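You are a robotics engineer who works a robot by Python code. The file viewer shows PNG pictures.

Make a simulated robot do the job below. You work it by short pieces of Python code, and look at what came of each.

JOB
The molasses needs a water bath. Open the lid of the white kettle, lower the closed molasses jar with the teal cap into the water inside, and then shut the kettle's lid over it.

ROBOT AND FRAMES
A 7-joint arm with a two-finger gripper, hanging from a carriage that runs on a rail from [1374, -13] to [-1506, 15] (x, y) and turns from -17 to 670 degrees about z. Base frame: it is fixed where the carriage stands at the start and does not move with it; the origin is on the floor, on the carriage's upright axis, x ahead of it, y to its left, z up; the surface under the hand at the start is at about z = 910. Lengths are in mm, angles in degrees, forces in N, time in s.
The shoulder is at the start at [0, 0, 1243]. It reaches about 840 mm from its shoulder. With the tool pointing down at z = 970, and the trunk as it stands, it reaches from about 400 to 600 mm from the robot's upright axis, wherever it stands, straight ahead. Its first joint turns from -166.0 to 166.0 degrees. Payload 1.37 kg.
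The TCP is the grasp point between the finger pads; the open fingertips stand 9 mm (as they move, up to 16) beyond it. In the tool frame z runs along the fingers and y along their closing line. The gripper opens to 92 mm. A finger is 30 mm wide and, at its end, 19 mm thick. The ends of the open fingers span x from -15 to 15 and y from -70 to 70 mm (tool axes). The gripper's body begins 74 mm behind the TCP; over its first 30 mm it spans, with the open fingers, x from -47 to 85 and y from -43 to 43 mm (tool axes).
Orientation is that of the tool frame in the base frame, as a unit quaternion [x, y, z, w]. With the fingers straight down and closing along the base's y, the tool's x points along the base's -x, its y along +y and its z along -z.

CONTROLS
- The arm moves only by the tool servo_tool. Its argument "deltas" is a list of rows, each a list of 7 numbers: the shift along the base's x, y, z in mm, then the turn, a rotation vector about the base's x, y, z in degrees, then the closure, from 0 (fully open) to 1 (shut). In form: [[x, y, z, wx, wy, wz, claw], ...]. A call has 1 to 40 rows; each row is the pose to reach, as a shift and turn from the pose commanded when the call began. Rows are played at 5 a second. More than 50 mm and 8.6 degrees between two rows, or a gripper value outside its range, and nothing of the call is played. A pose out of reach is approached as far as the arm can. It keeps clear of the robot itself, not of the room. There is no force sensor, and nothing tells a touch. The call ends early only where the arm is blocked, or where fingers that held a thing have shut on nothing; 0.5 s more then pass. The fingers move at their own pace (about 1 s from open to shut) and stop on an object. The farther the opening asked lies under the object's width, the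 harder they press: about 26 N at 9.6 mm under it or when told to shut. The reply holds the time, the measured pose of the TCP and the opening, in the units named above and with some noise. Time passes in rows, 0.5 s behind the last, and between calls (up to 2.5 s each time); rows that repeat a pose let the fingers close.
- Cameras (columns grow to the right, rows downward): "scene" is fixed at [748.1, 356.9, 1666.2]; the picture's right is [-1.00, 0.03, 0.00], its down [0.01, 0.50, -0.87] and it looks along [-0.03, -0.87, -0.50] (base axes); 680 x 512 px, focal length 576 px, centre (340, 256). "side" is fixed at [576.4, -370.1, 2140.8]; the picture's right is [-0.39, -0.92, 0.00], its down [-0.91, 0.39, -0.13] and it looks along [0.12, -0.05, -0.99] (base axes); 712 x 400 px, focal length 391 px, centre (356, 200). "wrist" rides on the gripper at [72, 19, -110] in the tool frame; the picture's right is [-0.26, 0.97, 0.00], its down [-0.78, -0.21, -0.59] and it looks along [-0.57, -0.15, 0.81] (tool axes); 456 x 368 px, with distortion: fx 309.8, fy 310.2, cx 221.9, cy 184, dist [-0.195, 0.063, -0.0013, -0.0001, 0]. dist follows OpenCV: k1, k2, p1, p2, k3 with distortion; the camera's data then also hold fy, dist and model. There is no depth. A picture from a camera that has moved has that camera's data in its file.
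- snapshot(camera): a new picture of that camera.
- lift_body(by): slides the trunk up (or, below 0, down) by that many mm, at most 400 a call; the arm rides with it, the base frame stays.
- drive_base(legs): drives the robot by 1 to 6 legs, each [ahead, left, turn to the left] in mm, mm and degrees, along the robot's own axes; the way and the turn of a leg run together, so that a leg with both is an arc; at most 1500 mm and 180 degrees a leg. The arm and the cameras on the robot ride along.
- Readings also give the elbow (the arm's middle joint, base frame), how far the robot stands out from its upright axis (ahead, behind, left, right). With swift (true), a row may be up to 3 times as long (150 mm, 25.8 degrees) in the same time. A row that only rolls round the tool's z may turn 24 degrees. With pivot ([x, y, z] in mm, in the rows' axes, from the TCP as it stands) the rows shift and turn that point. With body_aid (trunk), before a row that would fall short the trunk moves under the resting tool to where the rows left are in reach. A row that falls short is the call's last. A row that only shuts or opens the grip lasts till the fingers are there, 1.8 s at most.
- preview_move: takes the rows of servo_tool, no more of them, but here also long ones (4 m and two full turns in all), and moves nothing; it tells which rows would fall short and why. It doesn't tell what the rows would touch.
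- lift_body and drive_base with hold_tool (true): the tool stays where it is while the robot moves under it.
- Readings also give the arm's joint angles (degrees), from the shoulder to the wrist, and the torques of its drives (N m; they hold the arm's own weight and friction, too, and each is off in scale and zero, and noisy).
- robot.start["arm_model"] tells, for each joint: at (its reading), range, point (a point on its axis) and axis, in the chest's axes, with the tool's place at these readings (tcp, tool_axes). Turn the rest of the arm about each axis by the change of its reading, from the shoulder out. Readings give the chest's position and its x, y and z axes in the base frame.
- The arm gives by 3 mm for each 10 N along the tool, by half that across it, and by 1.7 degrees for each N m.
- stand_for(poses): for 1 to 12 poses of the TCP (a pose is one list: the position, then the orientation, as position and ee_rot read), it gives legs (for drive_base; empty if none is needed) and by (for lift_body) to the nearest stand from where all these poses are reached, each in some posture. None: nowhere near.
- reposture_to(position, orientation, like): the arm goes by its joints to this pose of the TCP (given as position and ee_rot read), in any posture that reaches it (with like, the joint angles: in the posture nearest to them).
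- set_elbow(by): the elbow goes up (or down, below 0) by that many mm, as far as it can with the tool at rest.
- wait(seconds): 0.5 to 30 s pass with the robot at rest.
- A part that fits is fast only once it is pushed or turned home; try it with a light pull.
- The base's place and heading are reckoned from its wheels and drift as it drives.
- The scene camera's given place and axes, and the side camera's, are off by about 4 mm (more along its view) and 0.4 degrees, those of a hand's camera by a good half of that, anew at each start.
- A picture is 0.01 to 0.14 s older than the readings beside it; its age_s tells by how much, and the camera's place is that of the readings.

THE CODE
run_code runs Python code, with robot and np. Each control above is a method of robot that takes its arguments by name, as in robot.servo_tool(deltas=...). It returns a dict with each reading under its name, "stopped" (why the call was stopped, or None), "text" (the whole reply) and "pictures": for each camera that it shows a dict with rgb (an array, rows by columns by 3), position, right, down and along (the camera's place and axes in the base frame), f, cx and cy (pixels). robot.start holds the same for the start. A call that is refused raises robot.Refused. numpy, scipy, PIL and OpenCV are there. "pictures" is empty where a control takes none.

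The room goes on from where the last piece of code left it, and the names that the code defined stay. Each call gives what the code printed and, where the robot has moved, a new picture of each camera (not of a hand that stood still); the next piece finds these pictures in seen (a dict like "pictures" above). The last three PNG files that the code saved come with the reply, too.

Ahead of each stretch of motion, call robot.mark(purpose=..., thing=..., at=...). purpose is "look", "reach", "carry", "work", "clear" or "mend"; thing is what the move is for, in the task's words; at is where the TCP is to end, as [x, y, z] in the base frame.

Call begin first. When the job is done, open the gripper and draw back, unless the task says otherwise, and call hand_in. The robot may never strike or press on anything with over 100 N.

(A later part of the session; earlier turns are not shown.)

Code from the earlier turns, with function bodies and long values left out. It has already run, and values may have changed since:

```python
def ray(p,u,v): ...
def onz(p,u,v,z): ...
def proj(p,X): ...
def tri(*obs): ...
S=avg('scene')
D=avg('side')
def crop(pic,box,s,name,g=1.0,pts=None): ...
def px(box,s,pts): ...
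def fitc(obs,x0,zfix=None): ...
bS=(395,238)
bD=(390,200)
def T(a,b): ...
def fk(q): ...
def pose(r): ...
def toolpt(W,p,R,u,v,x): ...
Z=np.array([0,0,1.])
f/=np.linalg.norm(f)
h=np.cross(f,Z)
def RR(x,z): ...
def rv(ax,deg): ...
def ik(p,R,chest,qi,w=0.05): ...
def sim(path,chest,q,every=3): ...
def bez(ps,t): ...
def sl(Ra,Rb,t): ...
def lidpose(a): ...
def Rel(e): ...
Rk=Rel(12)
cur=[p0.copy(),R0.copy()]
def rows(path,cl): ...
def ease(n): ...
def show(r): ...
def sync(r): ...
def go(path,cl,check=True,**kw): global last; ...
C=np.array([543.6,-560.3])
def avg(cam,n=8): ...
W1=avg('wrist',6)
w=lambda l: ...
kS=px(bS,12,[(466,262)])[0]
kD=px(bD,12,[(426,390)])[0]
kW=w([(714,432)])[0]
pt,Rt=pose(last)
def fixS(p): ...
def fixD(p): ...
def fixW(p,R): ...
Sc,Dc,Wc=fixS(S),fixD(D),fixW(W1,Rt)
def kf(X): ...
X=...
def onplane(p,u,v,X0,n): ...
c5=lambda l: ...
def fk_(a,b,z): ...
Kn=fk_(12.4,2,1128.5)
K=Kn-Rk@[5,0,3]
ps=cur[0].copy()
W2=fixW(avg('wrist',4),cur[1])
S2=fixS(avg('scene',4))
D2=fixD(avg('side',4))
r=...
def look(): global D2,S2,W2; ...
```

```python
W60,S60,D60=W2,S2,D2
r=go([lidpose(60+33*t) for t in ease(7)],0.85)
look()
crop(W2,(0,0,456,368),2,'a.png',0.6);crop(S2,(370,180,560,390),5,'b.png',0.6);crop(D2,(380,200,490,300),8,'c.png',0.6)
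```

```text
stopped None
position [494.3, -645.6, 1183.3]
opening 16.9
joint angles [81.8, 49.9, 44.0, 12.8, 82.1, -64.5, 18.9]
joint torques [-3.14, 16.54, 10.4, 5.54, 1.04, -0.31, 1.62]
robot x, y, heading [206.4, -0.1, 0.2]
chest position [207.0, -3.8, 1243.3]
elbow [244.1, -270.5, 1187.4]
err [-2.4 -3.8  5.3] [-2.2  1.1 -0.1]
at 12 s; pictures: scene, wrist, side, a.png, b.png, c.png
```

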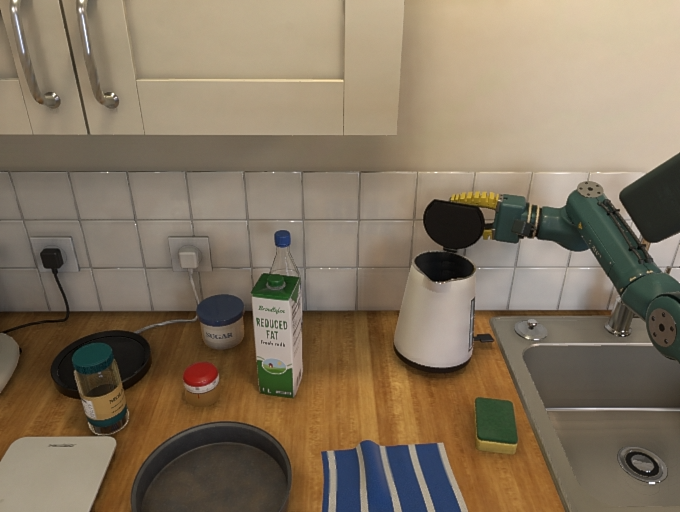

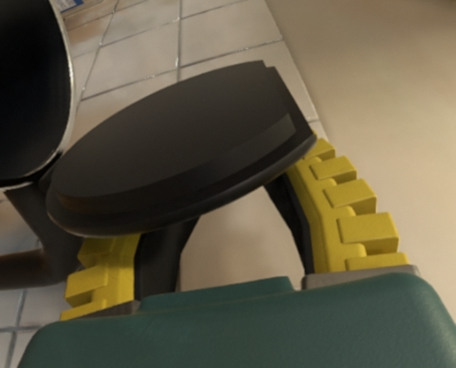

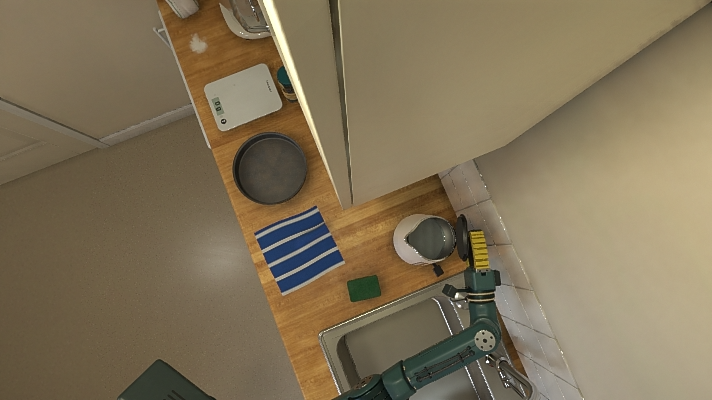

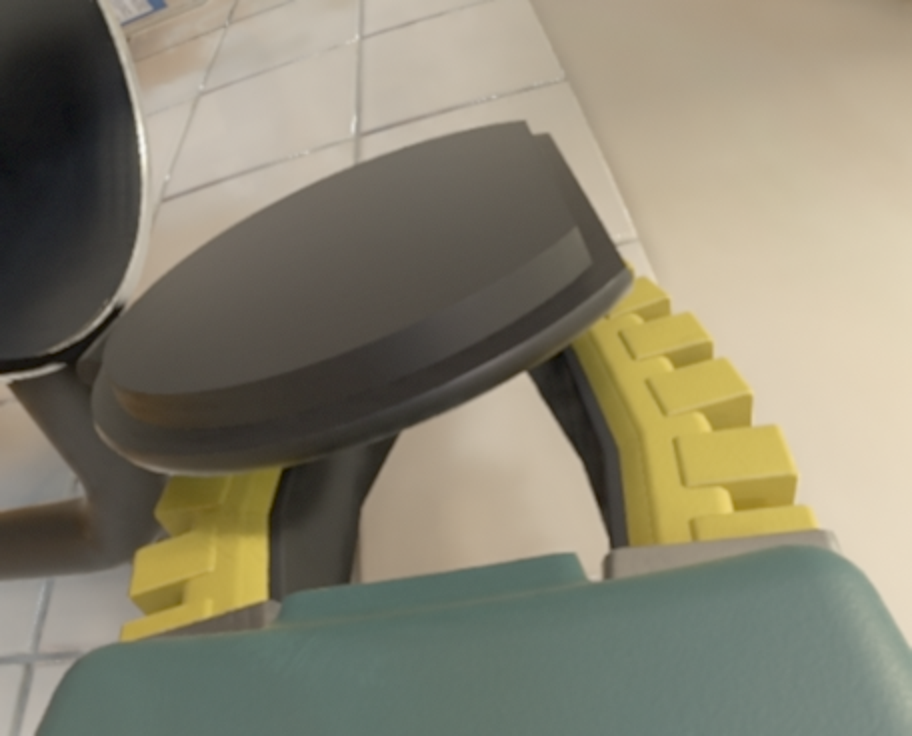

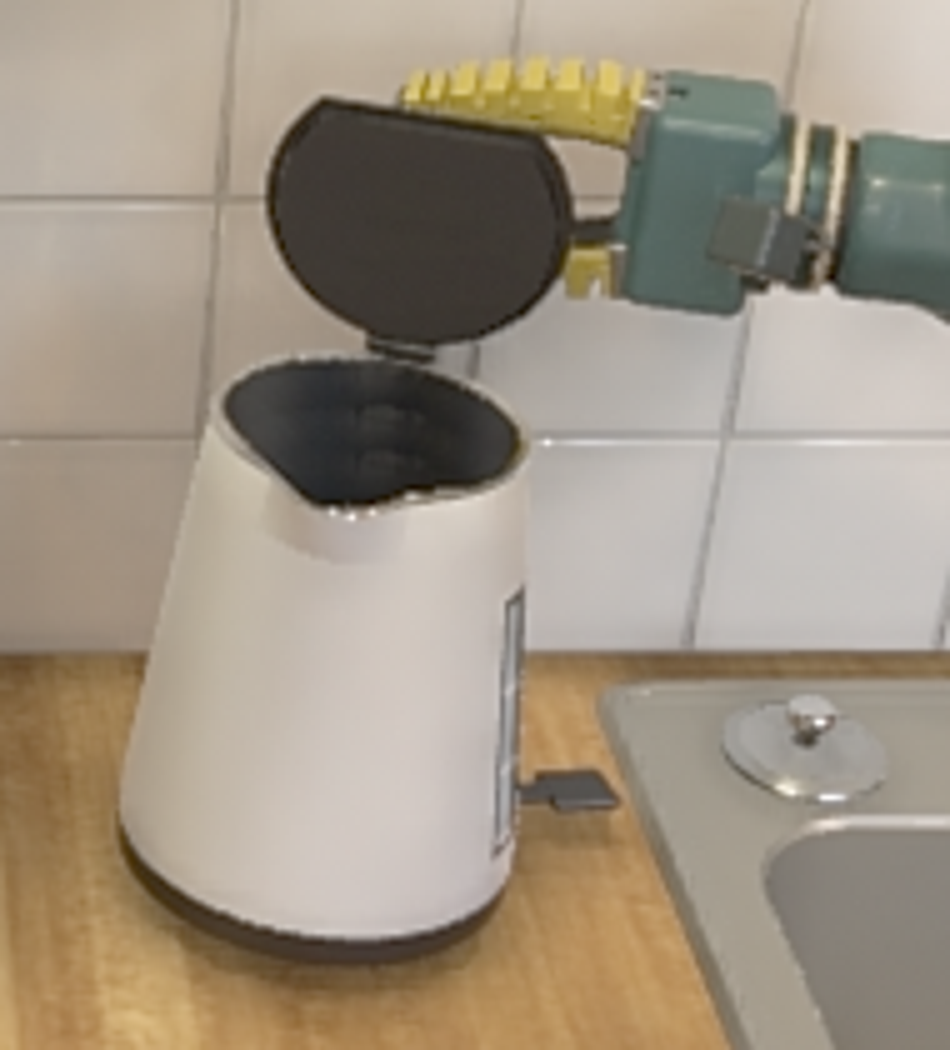

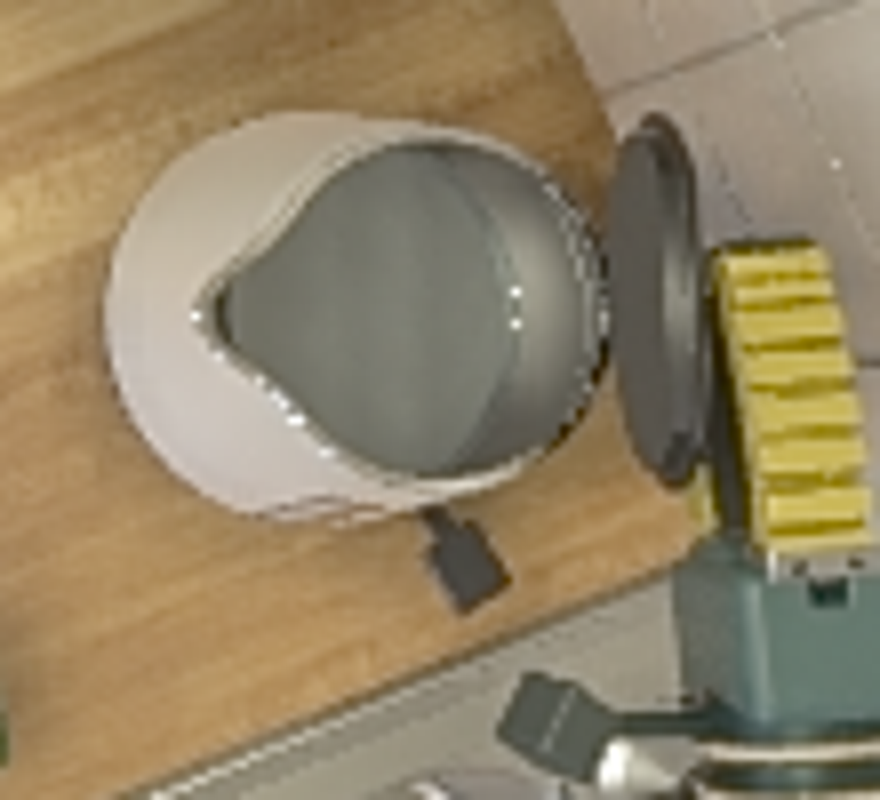

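```python
W93,S93,D93=W2,S2,D2
sp=lambda q:px((370,180),5,[q])[0]; dp=lambda q:px((380,200),8,[q])[0]
def TT(a,b): return tri((Sc,*sp(a)),(Dc,*dp(b)))
for n,a,b in [('spout0',(270,548),(148,245)),('spout',(340,515),(195,310)),('sw0',(565,808),(425,560)),('sw',(580,787),(467,568)),('hinge',(402,353),(614,310)),('top',(432,115),(682,300)),('rimc0',(327,452),(385,272)),('rimc',(374,430),(432,310))]:
    X,e=TT(a,b);print(n,kf(X),e)
# rim size
rimS=[sp(q) for q in [(178,435),(200,398),(260,376),(330,373),(420,397),(465,435),(476,465),(450,500)]]
for z in (1100,1103): print(fitc([(Sc,rimS)],[545,-560,z,55],z))
crop(S93,(400,185,500,295),10,'a.png',0.45);crop(D93,(400,205,500,285),11,'b.png',0.5);crop(W93,(0,0,456,368),3,'c.png',0.45)
```

```text
spout0 [  79.    -2.2 1102.4] [np.float64(1.2), np.float64(1.2)]
spout [  62.5  -21.8 1112.9] [np.float64(0.9), np.float64(0.9)]
sw0 [-56.1 -94.4 925.6] [np.float64(2.3), np.float64(2.3)]
sw [-72.4 -95.6 925.5] [np.float64(2.0), np.float64(2.0)]
hinge [ -74.9   -1.2 1104.2] [np.float64(2.3), np.float64(2.3)]
top [ -68.7   -3.5 1210.6] [np.float64(1.1), np.float64(1.1)]
rimc0 [   0.2    2.  1098.1] [np.float64(2.0), np.float64(2.0)]
rimc [ -15.9   -9.6 1102.6] [np.float64(1.2), np.float64(1.2)]
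(array([ 548.2, -562.9, 1099.7,   55.5]), np.float64(0.6792088688695586))
(array([ 549.2, -558. , 1092.5,   55.2]), np.float64(0.6756101370769869))
at 12 s; pictures: a.png, b.png, c.png
```

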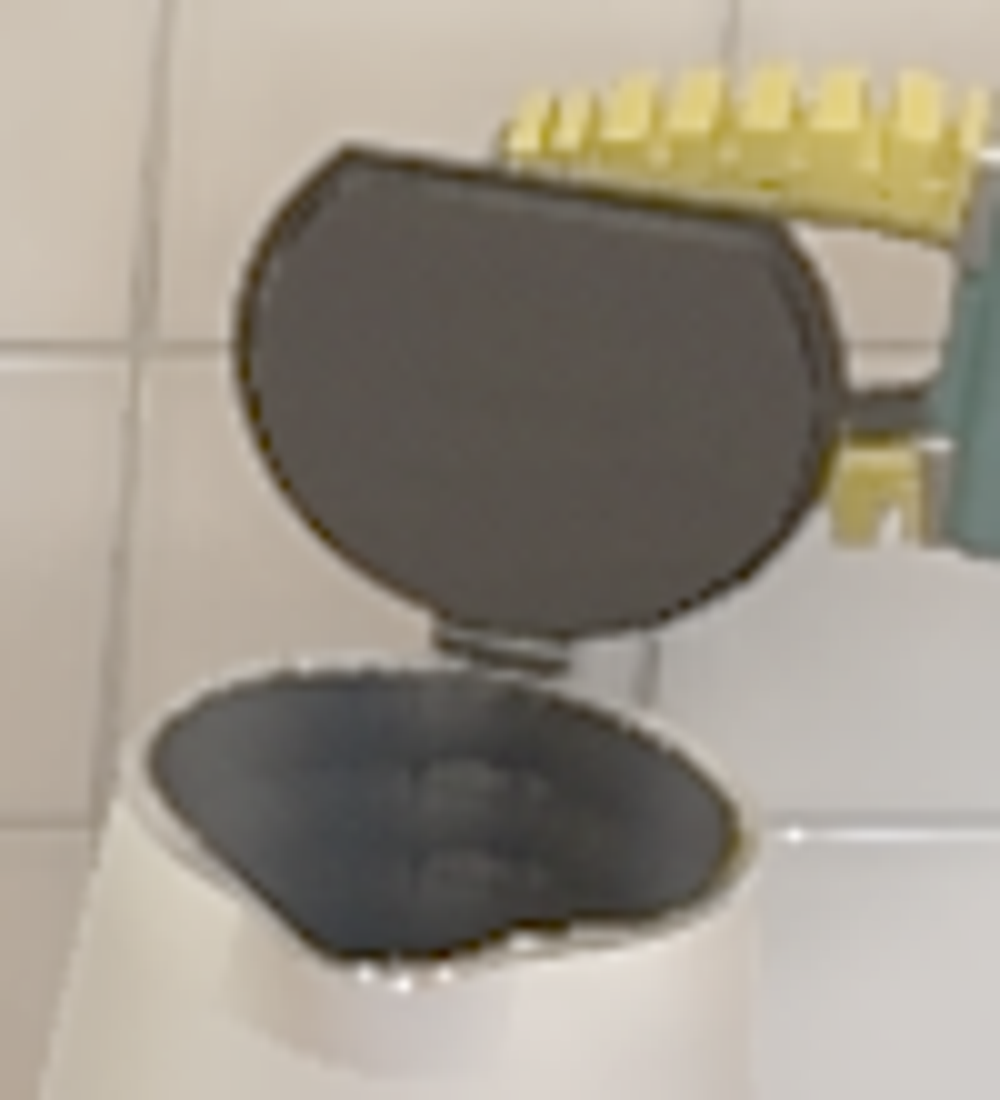

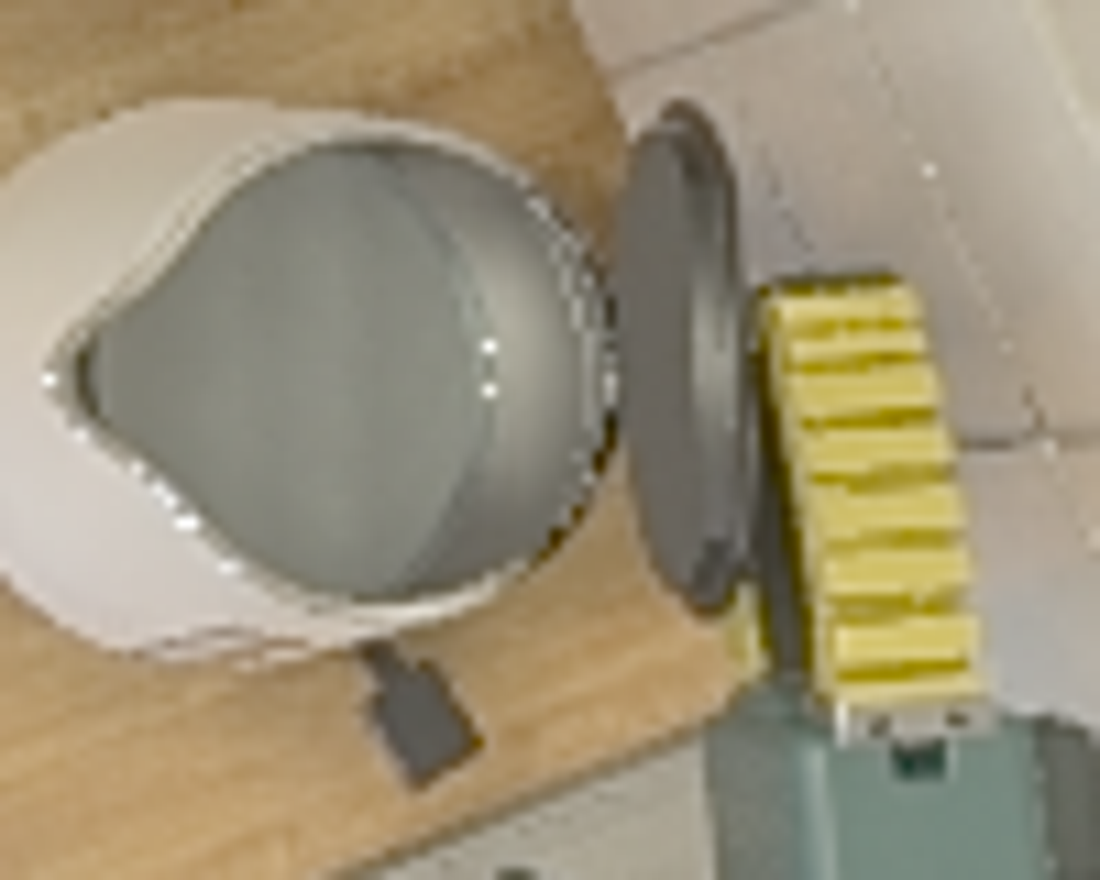

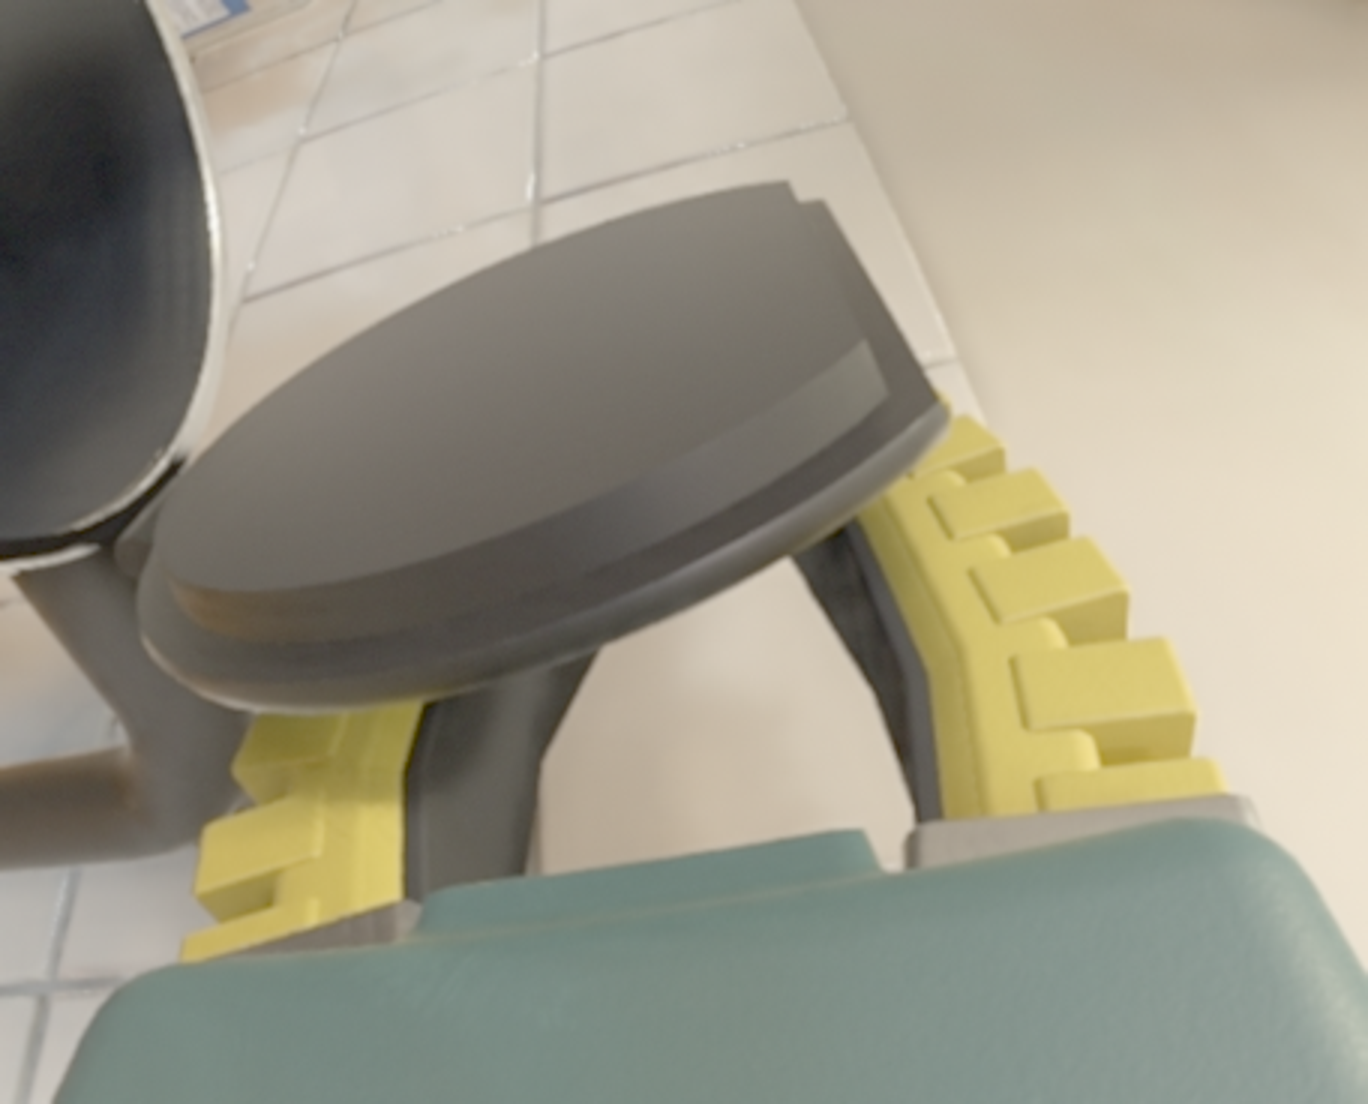

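```python
robot.mark(purpose='mend',thing='white kettle',at=lidpose(79)[0].tolist())
r=go([(lidpose(93-14*t)[0]+Z*1.5*t,lidpose(93-14*t)[1]) for t in ease(6)],0.85)
look()
crop(W2,(0,0,456,368),2,'a.png',0.6);crop(S2,(370,180,560,390),5,'b.png',0.6);crop(D2,(380,200,490,300),8,'c.png',0.6)
```

```text
stopped None
position [505.4, -626.1, 1186.8]
opening 16.9
joint angles [79.9, 42.4, 53.0, 15.7, 76.8, -64.3, 14.3]
joint torques [0.52, 20.37, 13.42, 8.36, 0.53, 0.54, 0.15]
robot x, y, heading [206.5, -0.1, 0.3]
chest position [206.5, -1.9, 1244.3]
elbow [253.1, -254.5, 1179.1]
err [-0.5 -0.3  1.6] [ 0.4 -0.3  0. ]
at 14 s; pictures: scene, wrist, side, a.png, b.png, c.png
```

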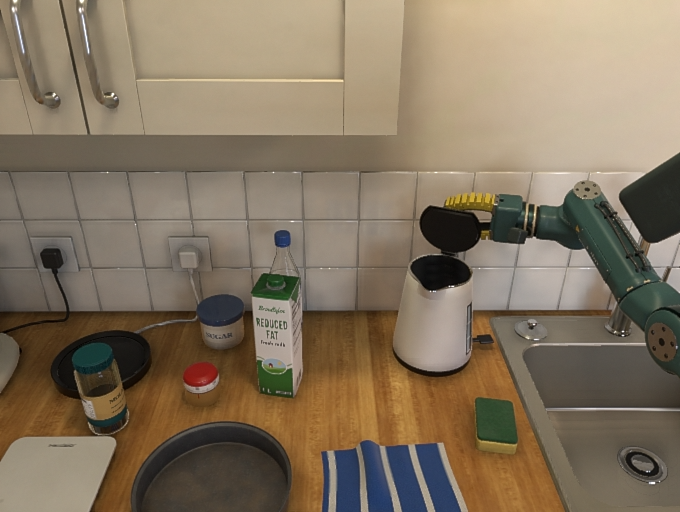

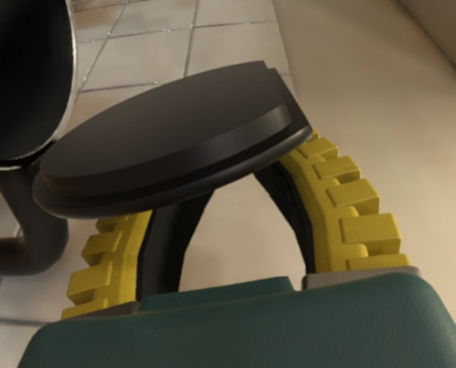

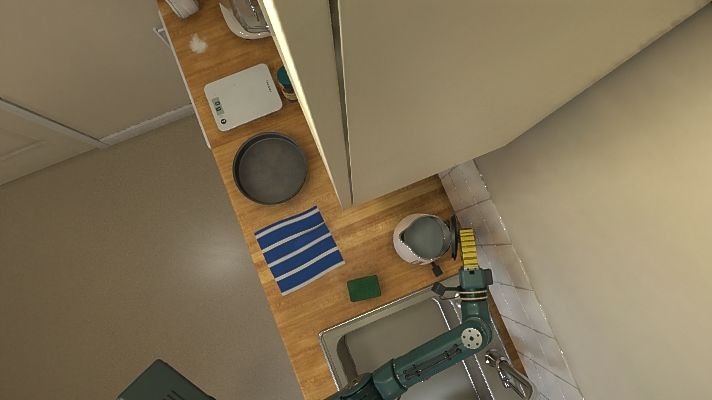

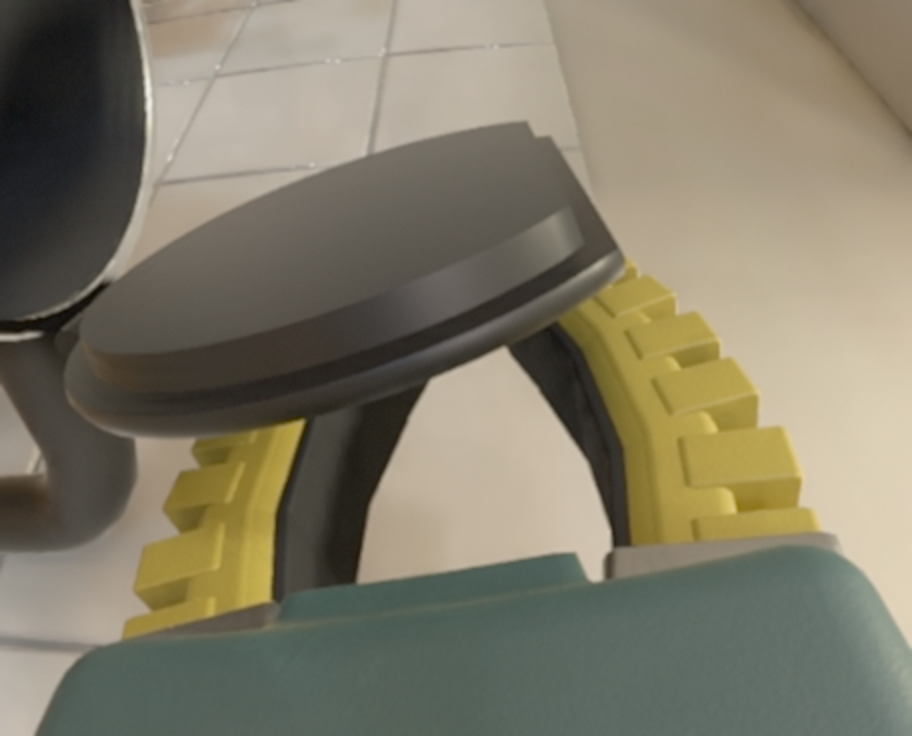

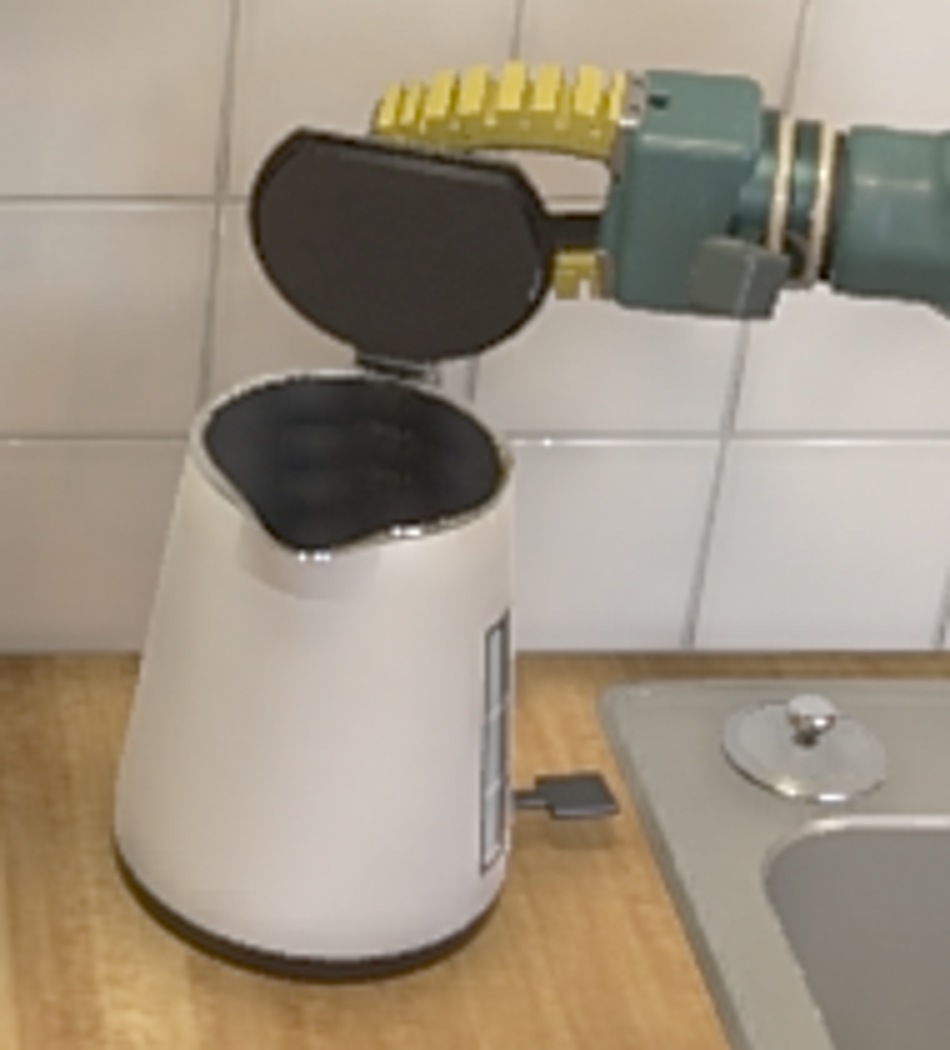

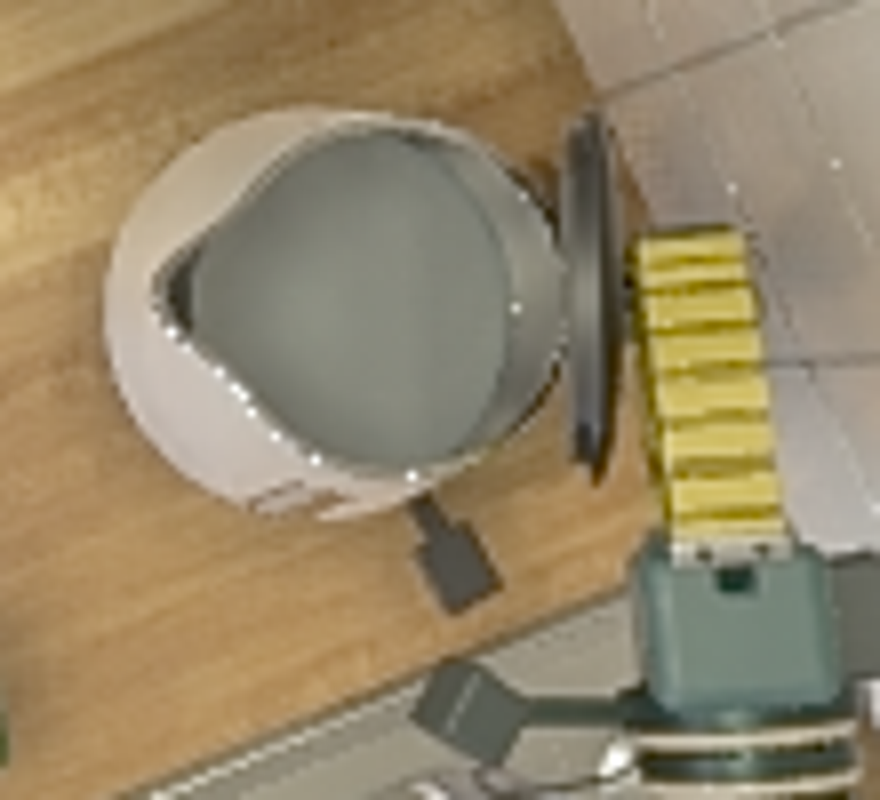

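```python
W79,S79,D79=W2,S2,D2
for n,a,b in [('spout',(312,555),(152,295)),('sw',(578,792),(457,570)),('hinge',(393,368),(570,303)),('top',(408,147),(597,293)),('rimc',(355,455),(392,299))]:
    X,e=TT(a,b);print(n,kf(X),e)
rimS=[sp(q) for q in [(204,437),(226,401),(285,379),(345,375),(445,400),(490,435),(502,468),(478,502)]]
rimD=[dp(q) for q in [(310,150),(385,130),(450,143),(510,188),(555,262),(555,345),(520,410),(465,452),(400,467),(325,450)]]
for z in (1100,1103): print(fitc([(Sc,rimS)],[545,-560,z,55],z),fitc([(Dc,rimD)],[545,-560,z,55],z))
rimW=px((0,0),2,[(127,5),(142,70),(147,130),(140,195),(120,250),(90,290),(45,312),(5,319)])
for z in (1098,1100,1102,1104): print('W',z,fitc([(W79,rimW)],[545,-560,z,55],z))
for z in (960,980,1000,1020,1040): print('water',z,kf(onz(Dc,*dp((514,305)),z)),55.3+(1102-z)*.112)
crop(S79,(400,185,500,295),10,'a.png',0.45);crop(D79,(385,205,485,285),11,'b.png',0.5);crop(W79,(0,0,456,368),3,'c.png',0.45)
```

```text
spout [  76.   -17.7 1102.5] [np.float64(0.4), np.float64(0.4)]
sw [-68.5 -96.4 925.9] [np.float64(2.5), np.float64(2.5)]
hinge [ -60.4   -1.6 1104.9] [np.float64(1.5), np.float64(1.5)]
top [ -44.    -3.7 1207.7] [np.float64(1.8), np.float64(1.8)]
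rimc [  -3.3   -7.2 1097.6] [np.float64(1.4), np.float64(1.4)]
(array([ 538.6, -560.5, 1110.6,   55.4]), np.float64(0.5132777104108328)) (array([ 534.8, -558.8, 2450.3,   55.5]), np.float64(1.1535069188601526))
(array([ 539.8, -555.7, 1103. ,   55.1]), np.float64(0.5105571793681634)) (array([ 535. , -558.3, 1091.2,   55.3]), np.float64(1.1501889443462474))
W 1098 (array([ 541.5, -565.5, 2446.8,   56.1]), np.float64(0.3404781666056991))
W 1100 (array([ 539. , -564.7, 1099.8,   55. ]), np.float64(0.33331686137458405))
W 1102 (array([ 536.6, -563.8, 1102. ,   53.8]), np.float64(0.32615366786070155))
W 1104 (array([ 534.1, -562.9, 1086. ,   52.6]), np.float64(0.31898835392220093))
water 960 [-73.8   2.6 960. ] 71.204
water 980 [-69.5   1.4 980. ] 68.964
water 1000 [ -65.2    0.2 1000. ] 66.72399999999999
water 1020 [ -60.9   -1.  1020. ] 64.484
water 1040 [ -56.5   -2.1 1040. ] 62.244
at 14 s; pictures: a.png, b.png, c.png
```

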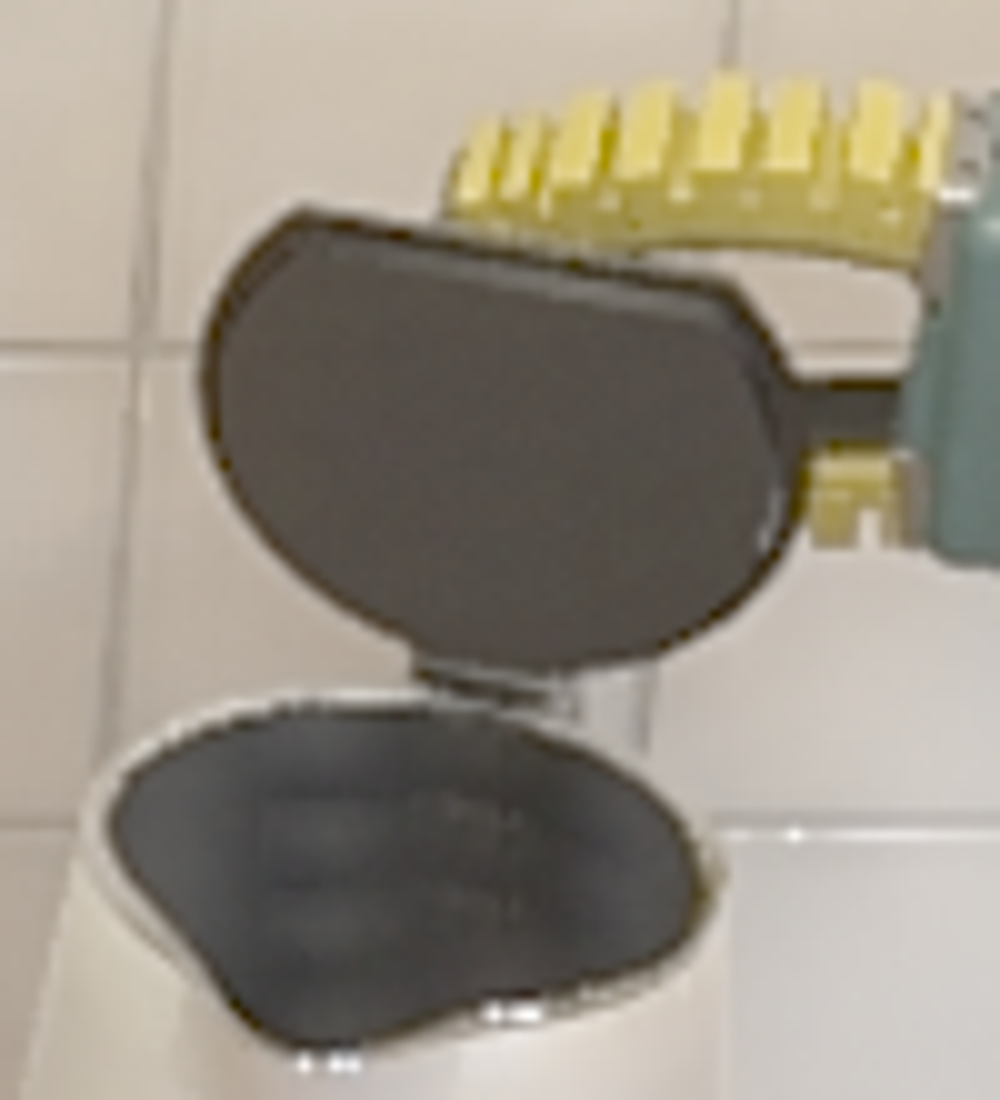

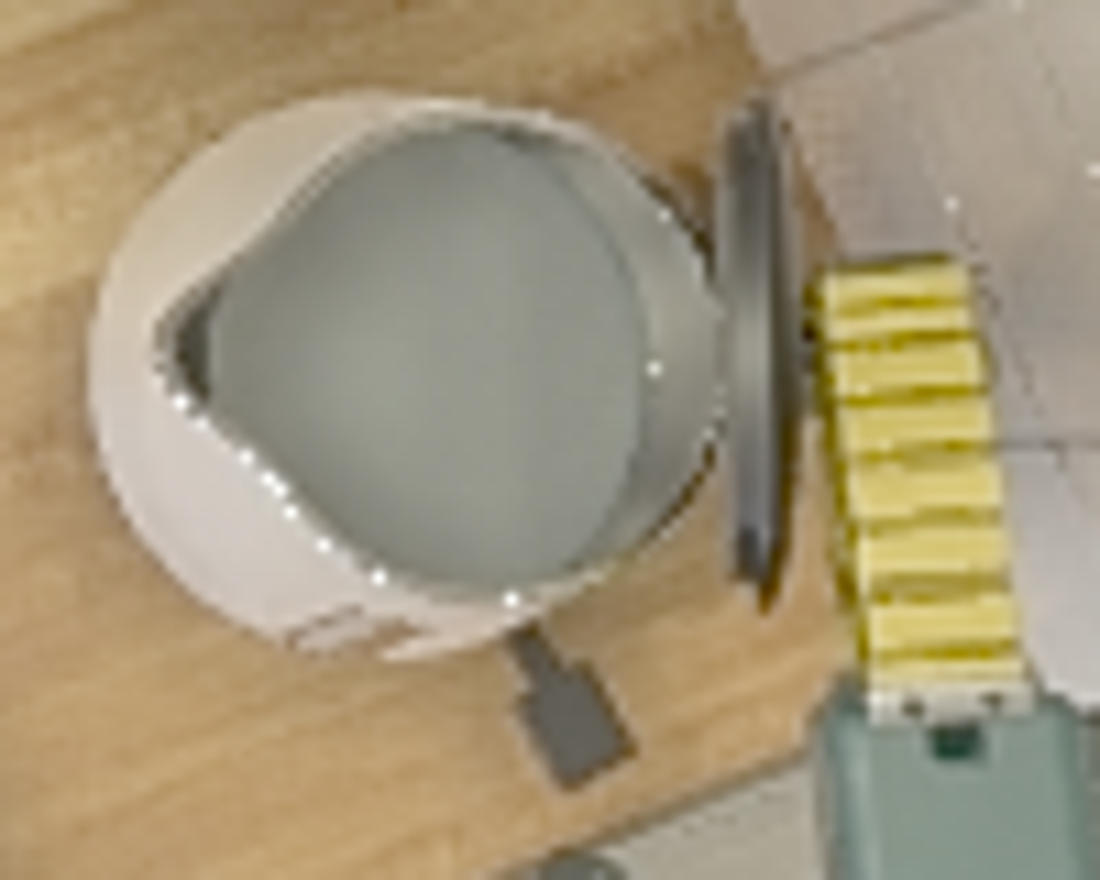

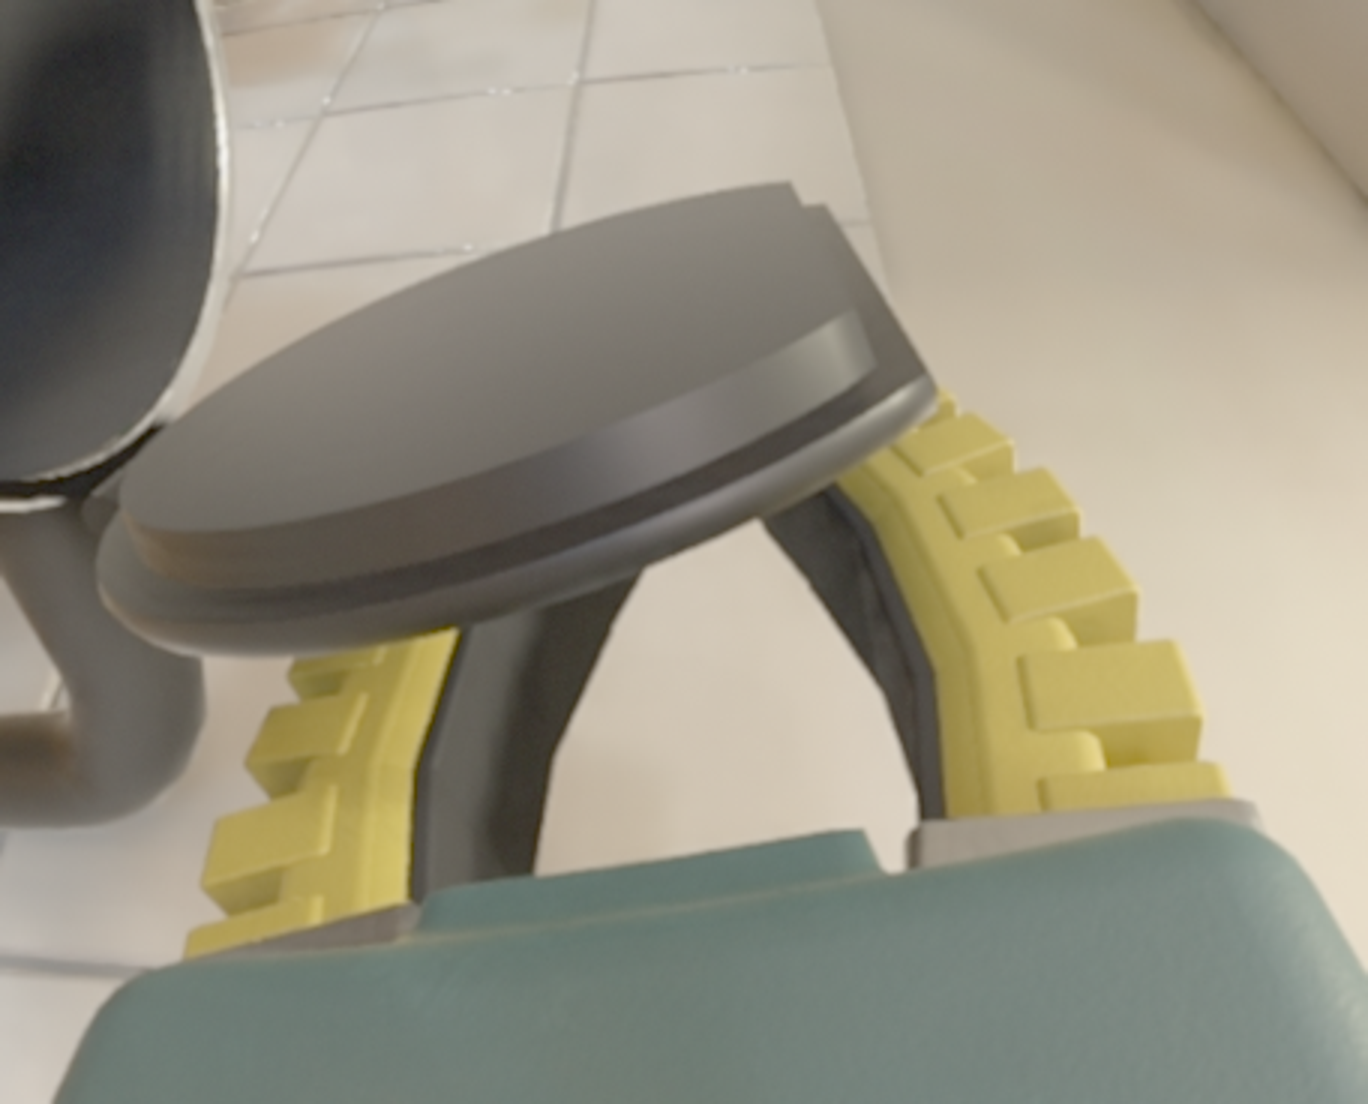

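```python
Popen,Ropen=pose(last)
robot.mark(purpose='clear',thing='lid of the white kettle',at=(cur[0]-90*h).tolist())
r=go([(cur[0],cur[1])],0.5,check=False)
look()
crop(W2,(0,0,456,368),2,'a.png',0.6);crop(S2,(370,180,560,390),5,'b.png',0.6);crop(D2,(380,200,490,300),8,'c.png',0.6)
```

```text
stopped None
position [504.5, -628.5, 1187.3]
opening 46.4
joint angles [79.9, 42.4, 53.0, 15.8, 76.4, -64.4, 13.9]
joint torques [-0.98, 22.21, 14.67, 9.09, 0.97, 0.75, 0.25]
robot x, y, heading [206.4, -0.1, 0.3]
chest position [206.1, -1.8, 1244.3]
elbow [253.1, -254.5, 1179.1]
err [-1.4 -2.7  2.1] [-0.1  0.   0.1]
at 15 s; pictures: scene, wrist, side, a.png, b.png, c.png
```

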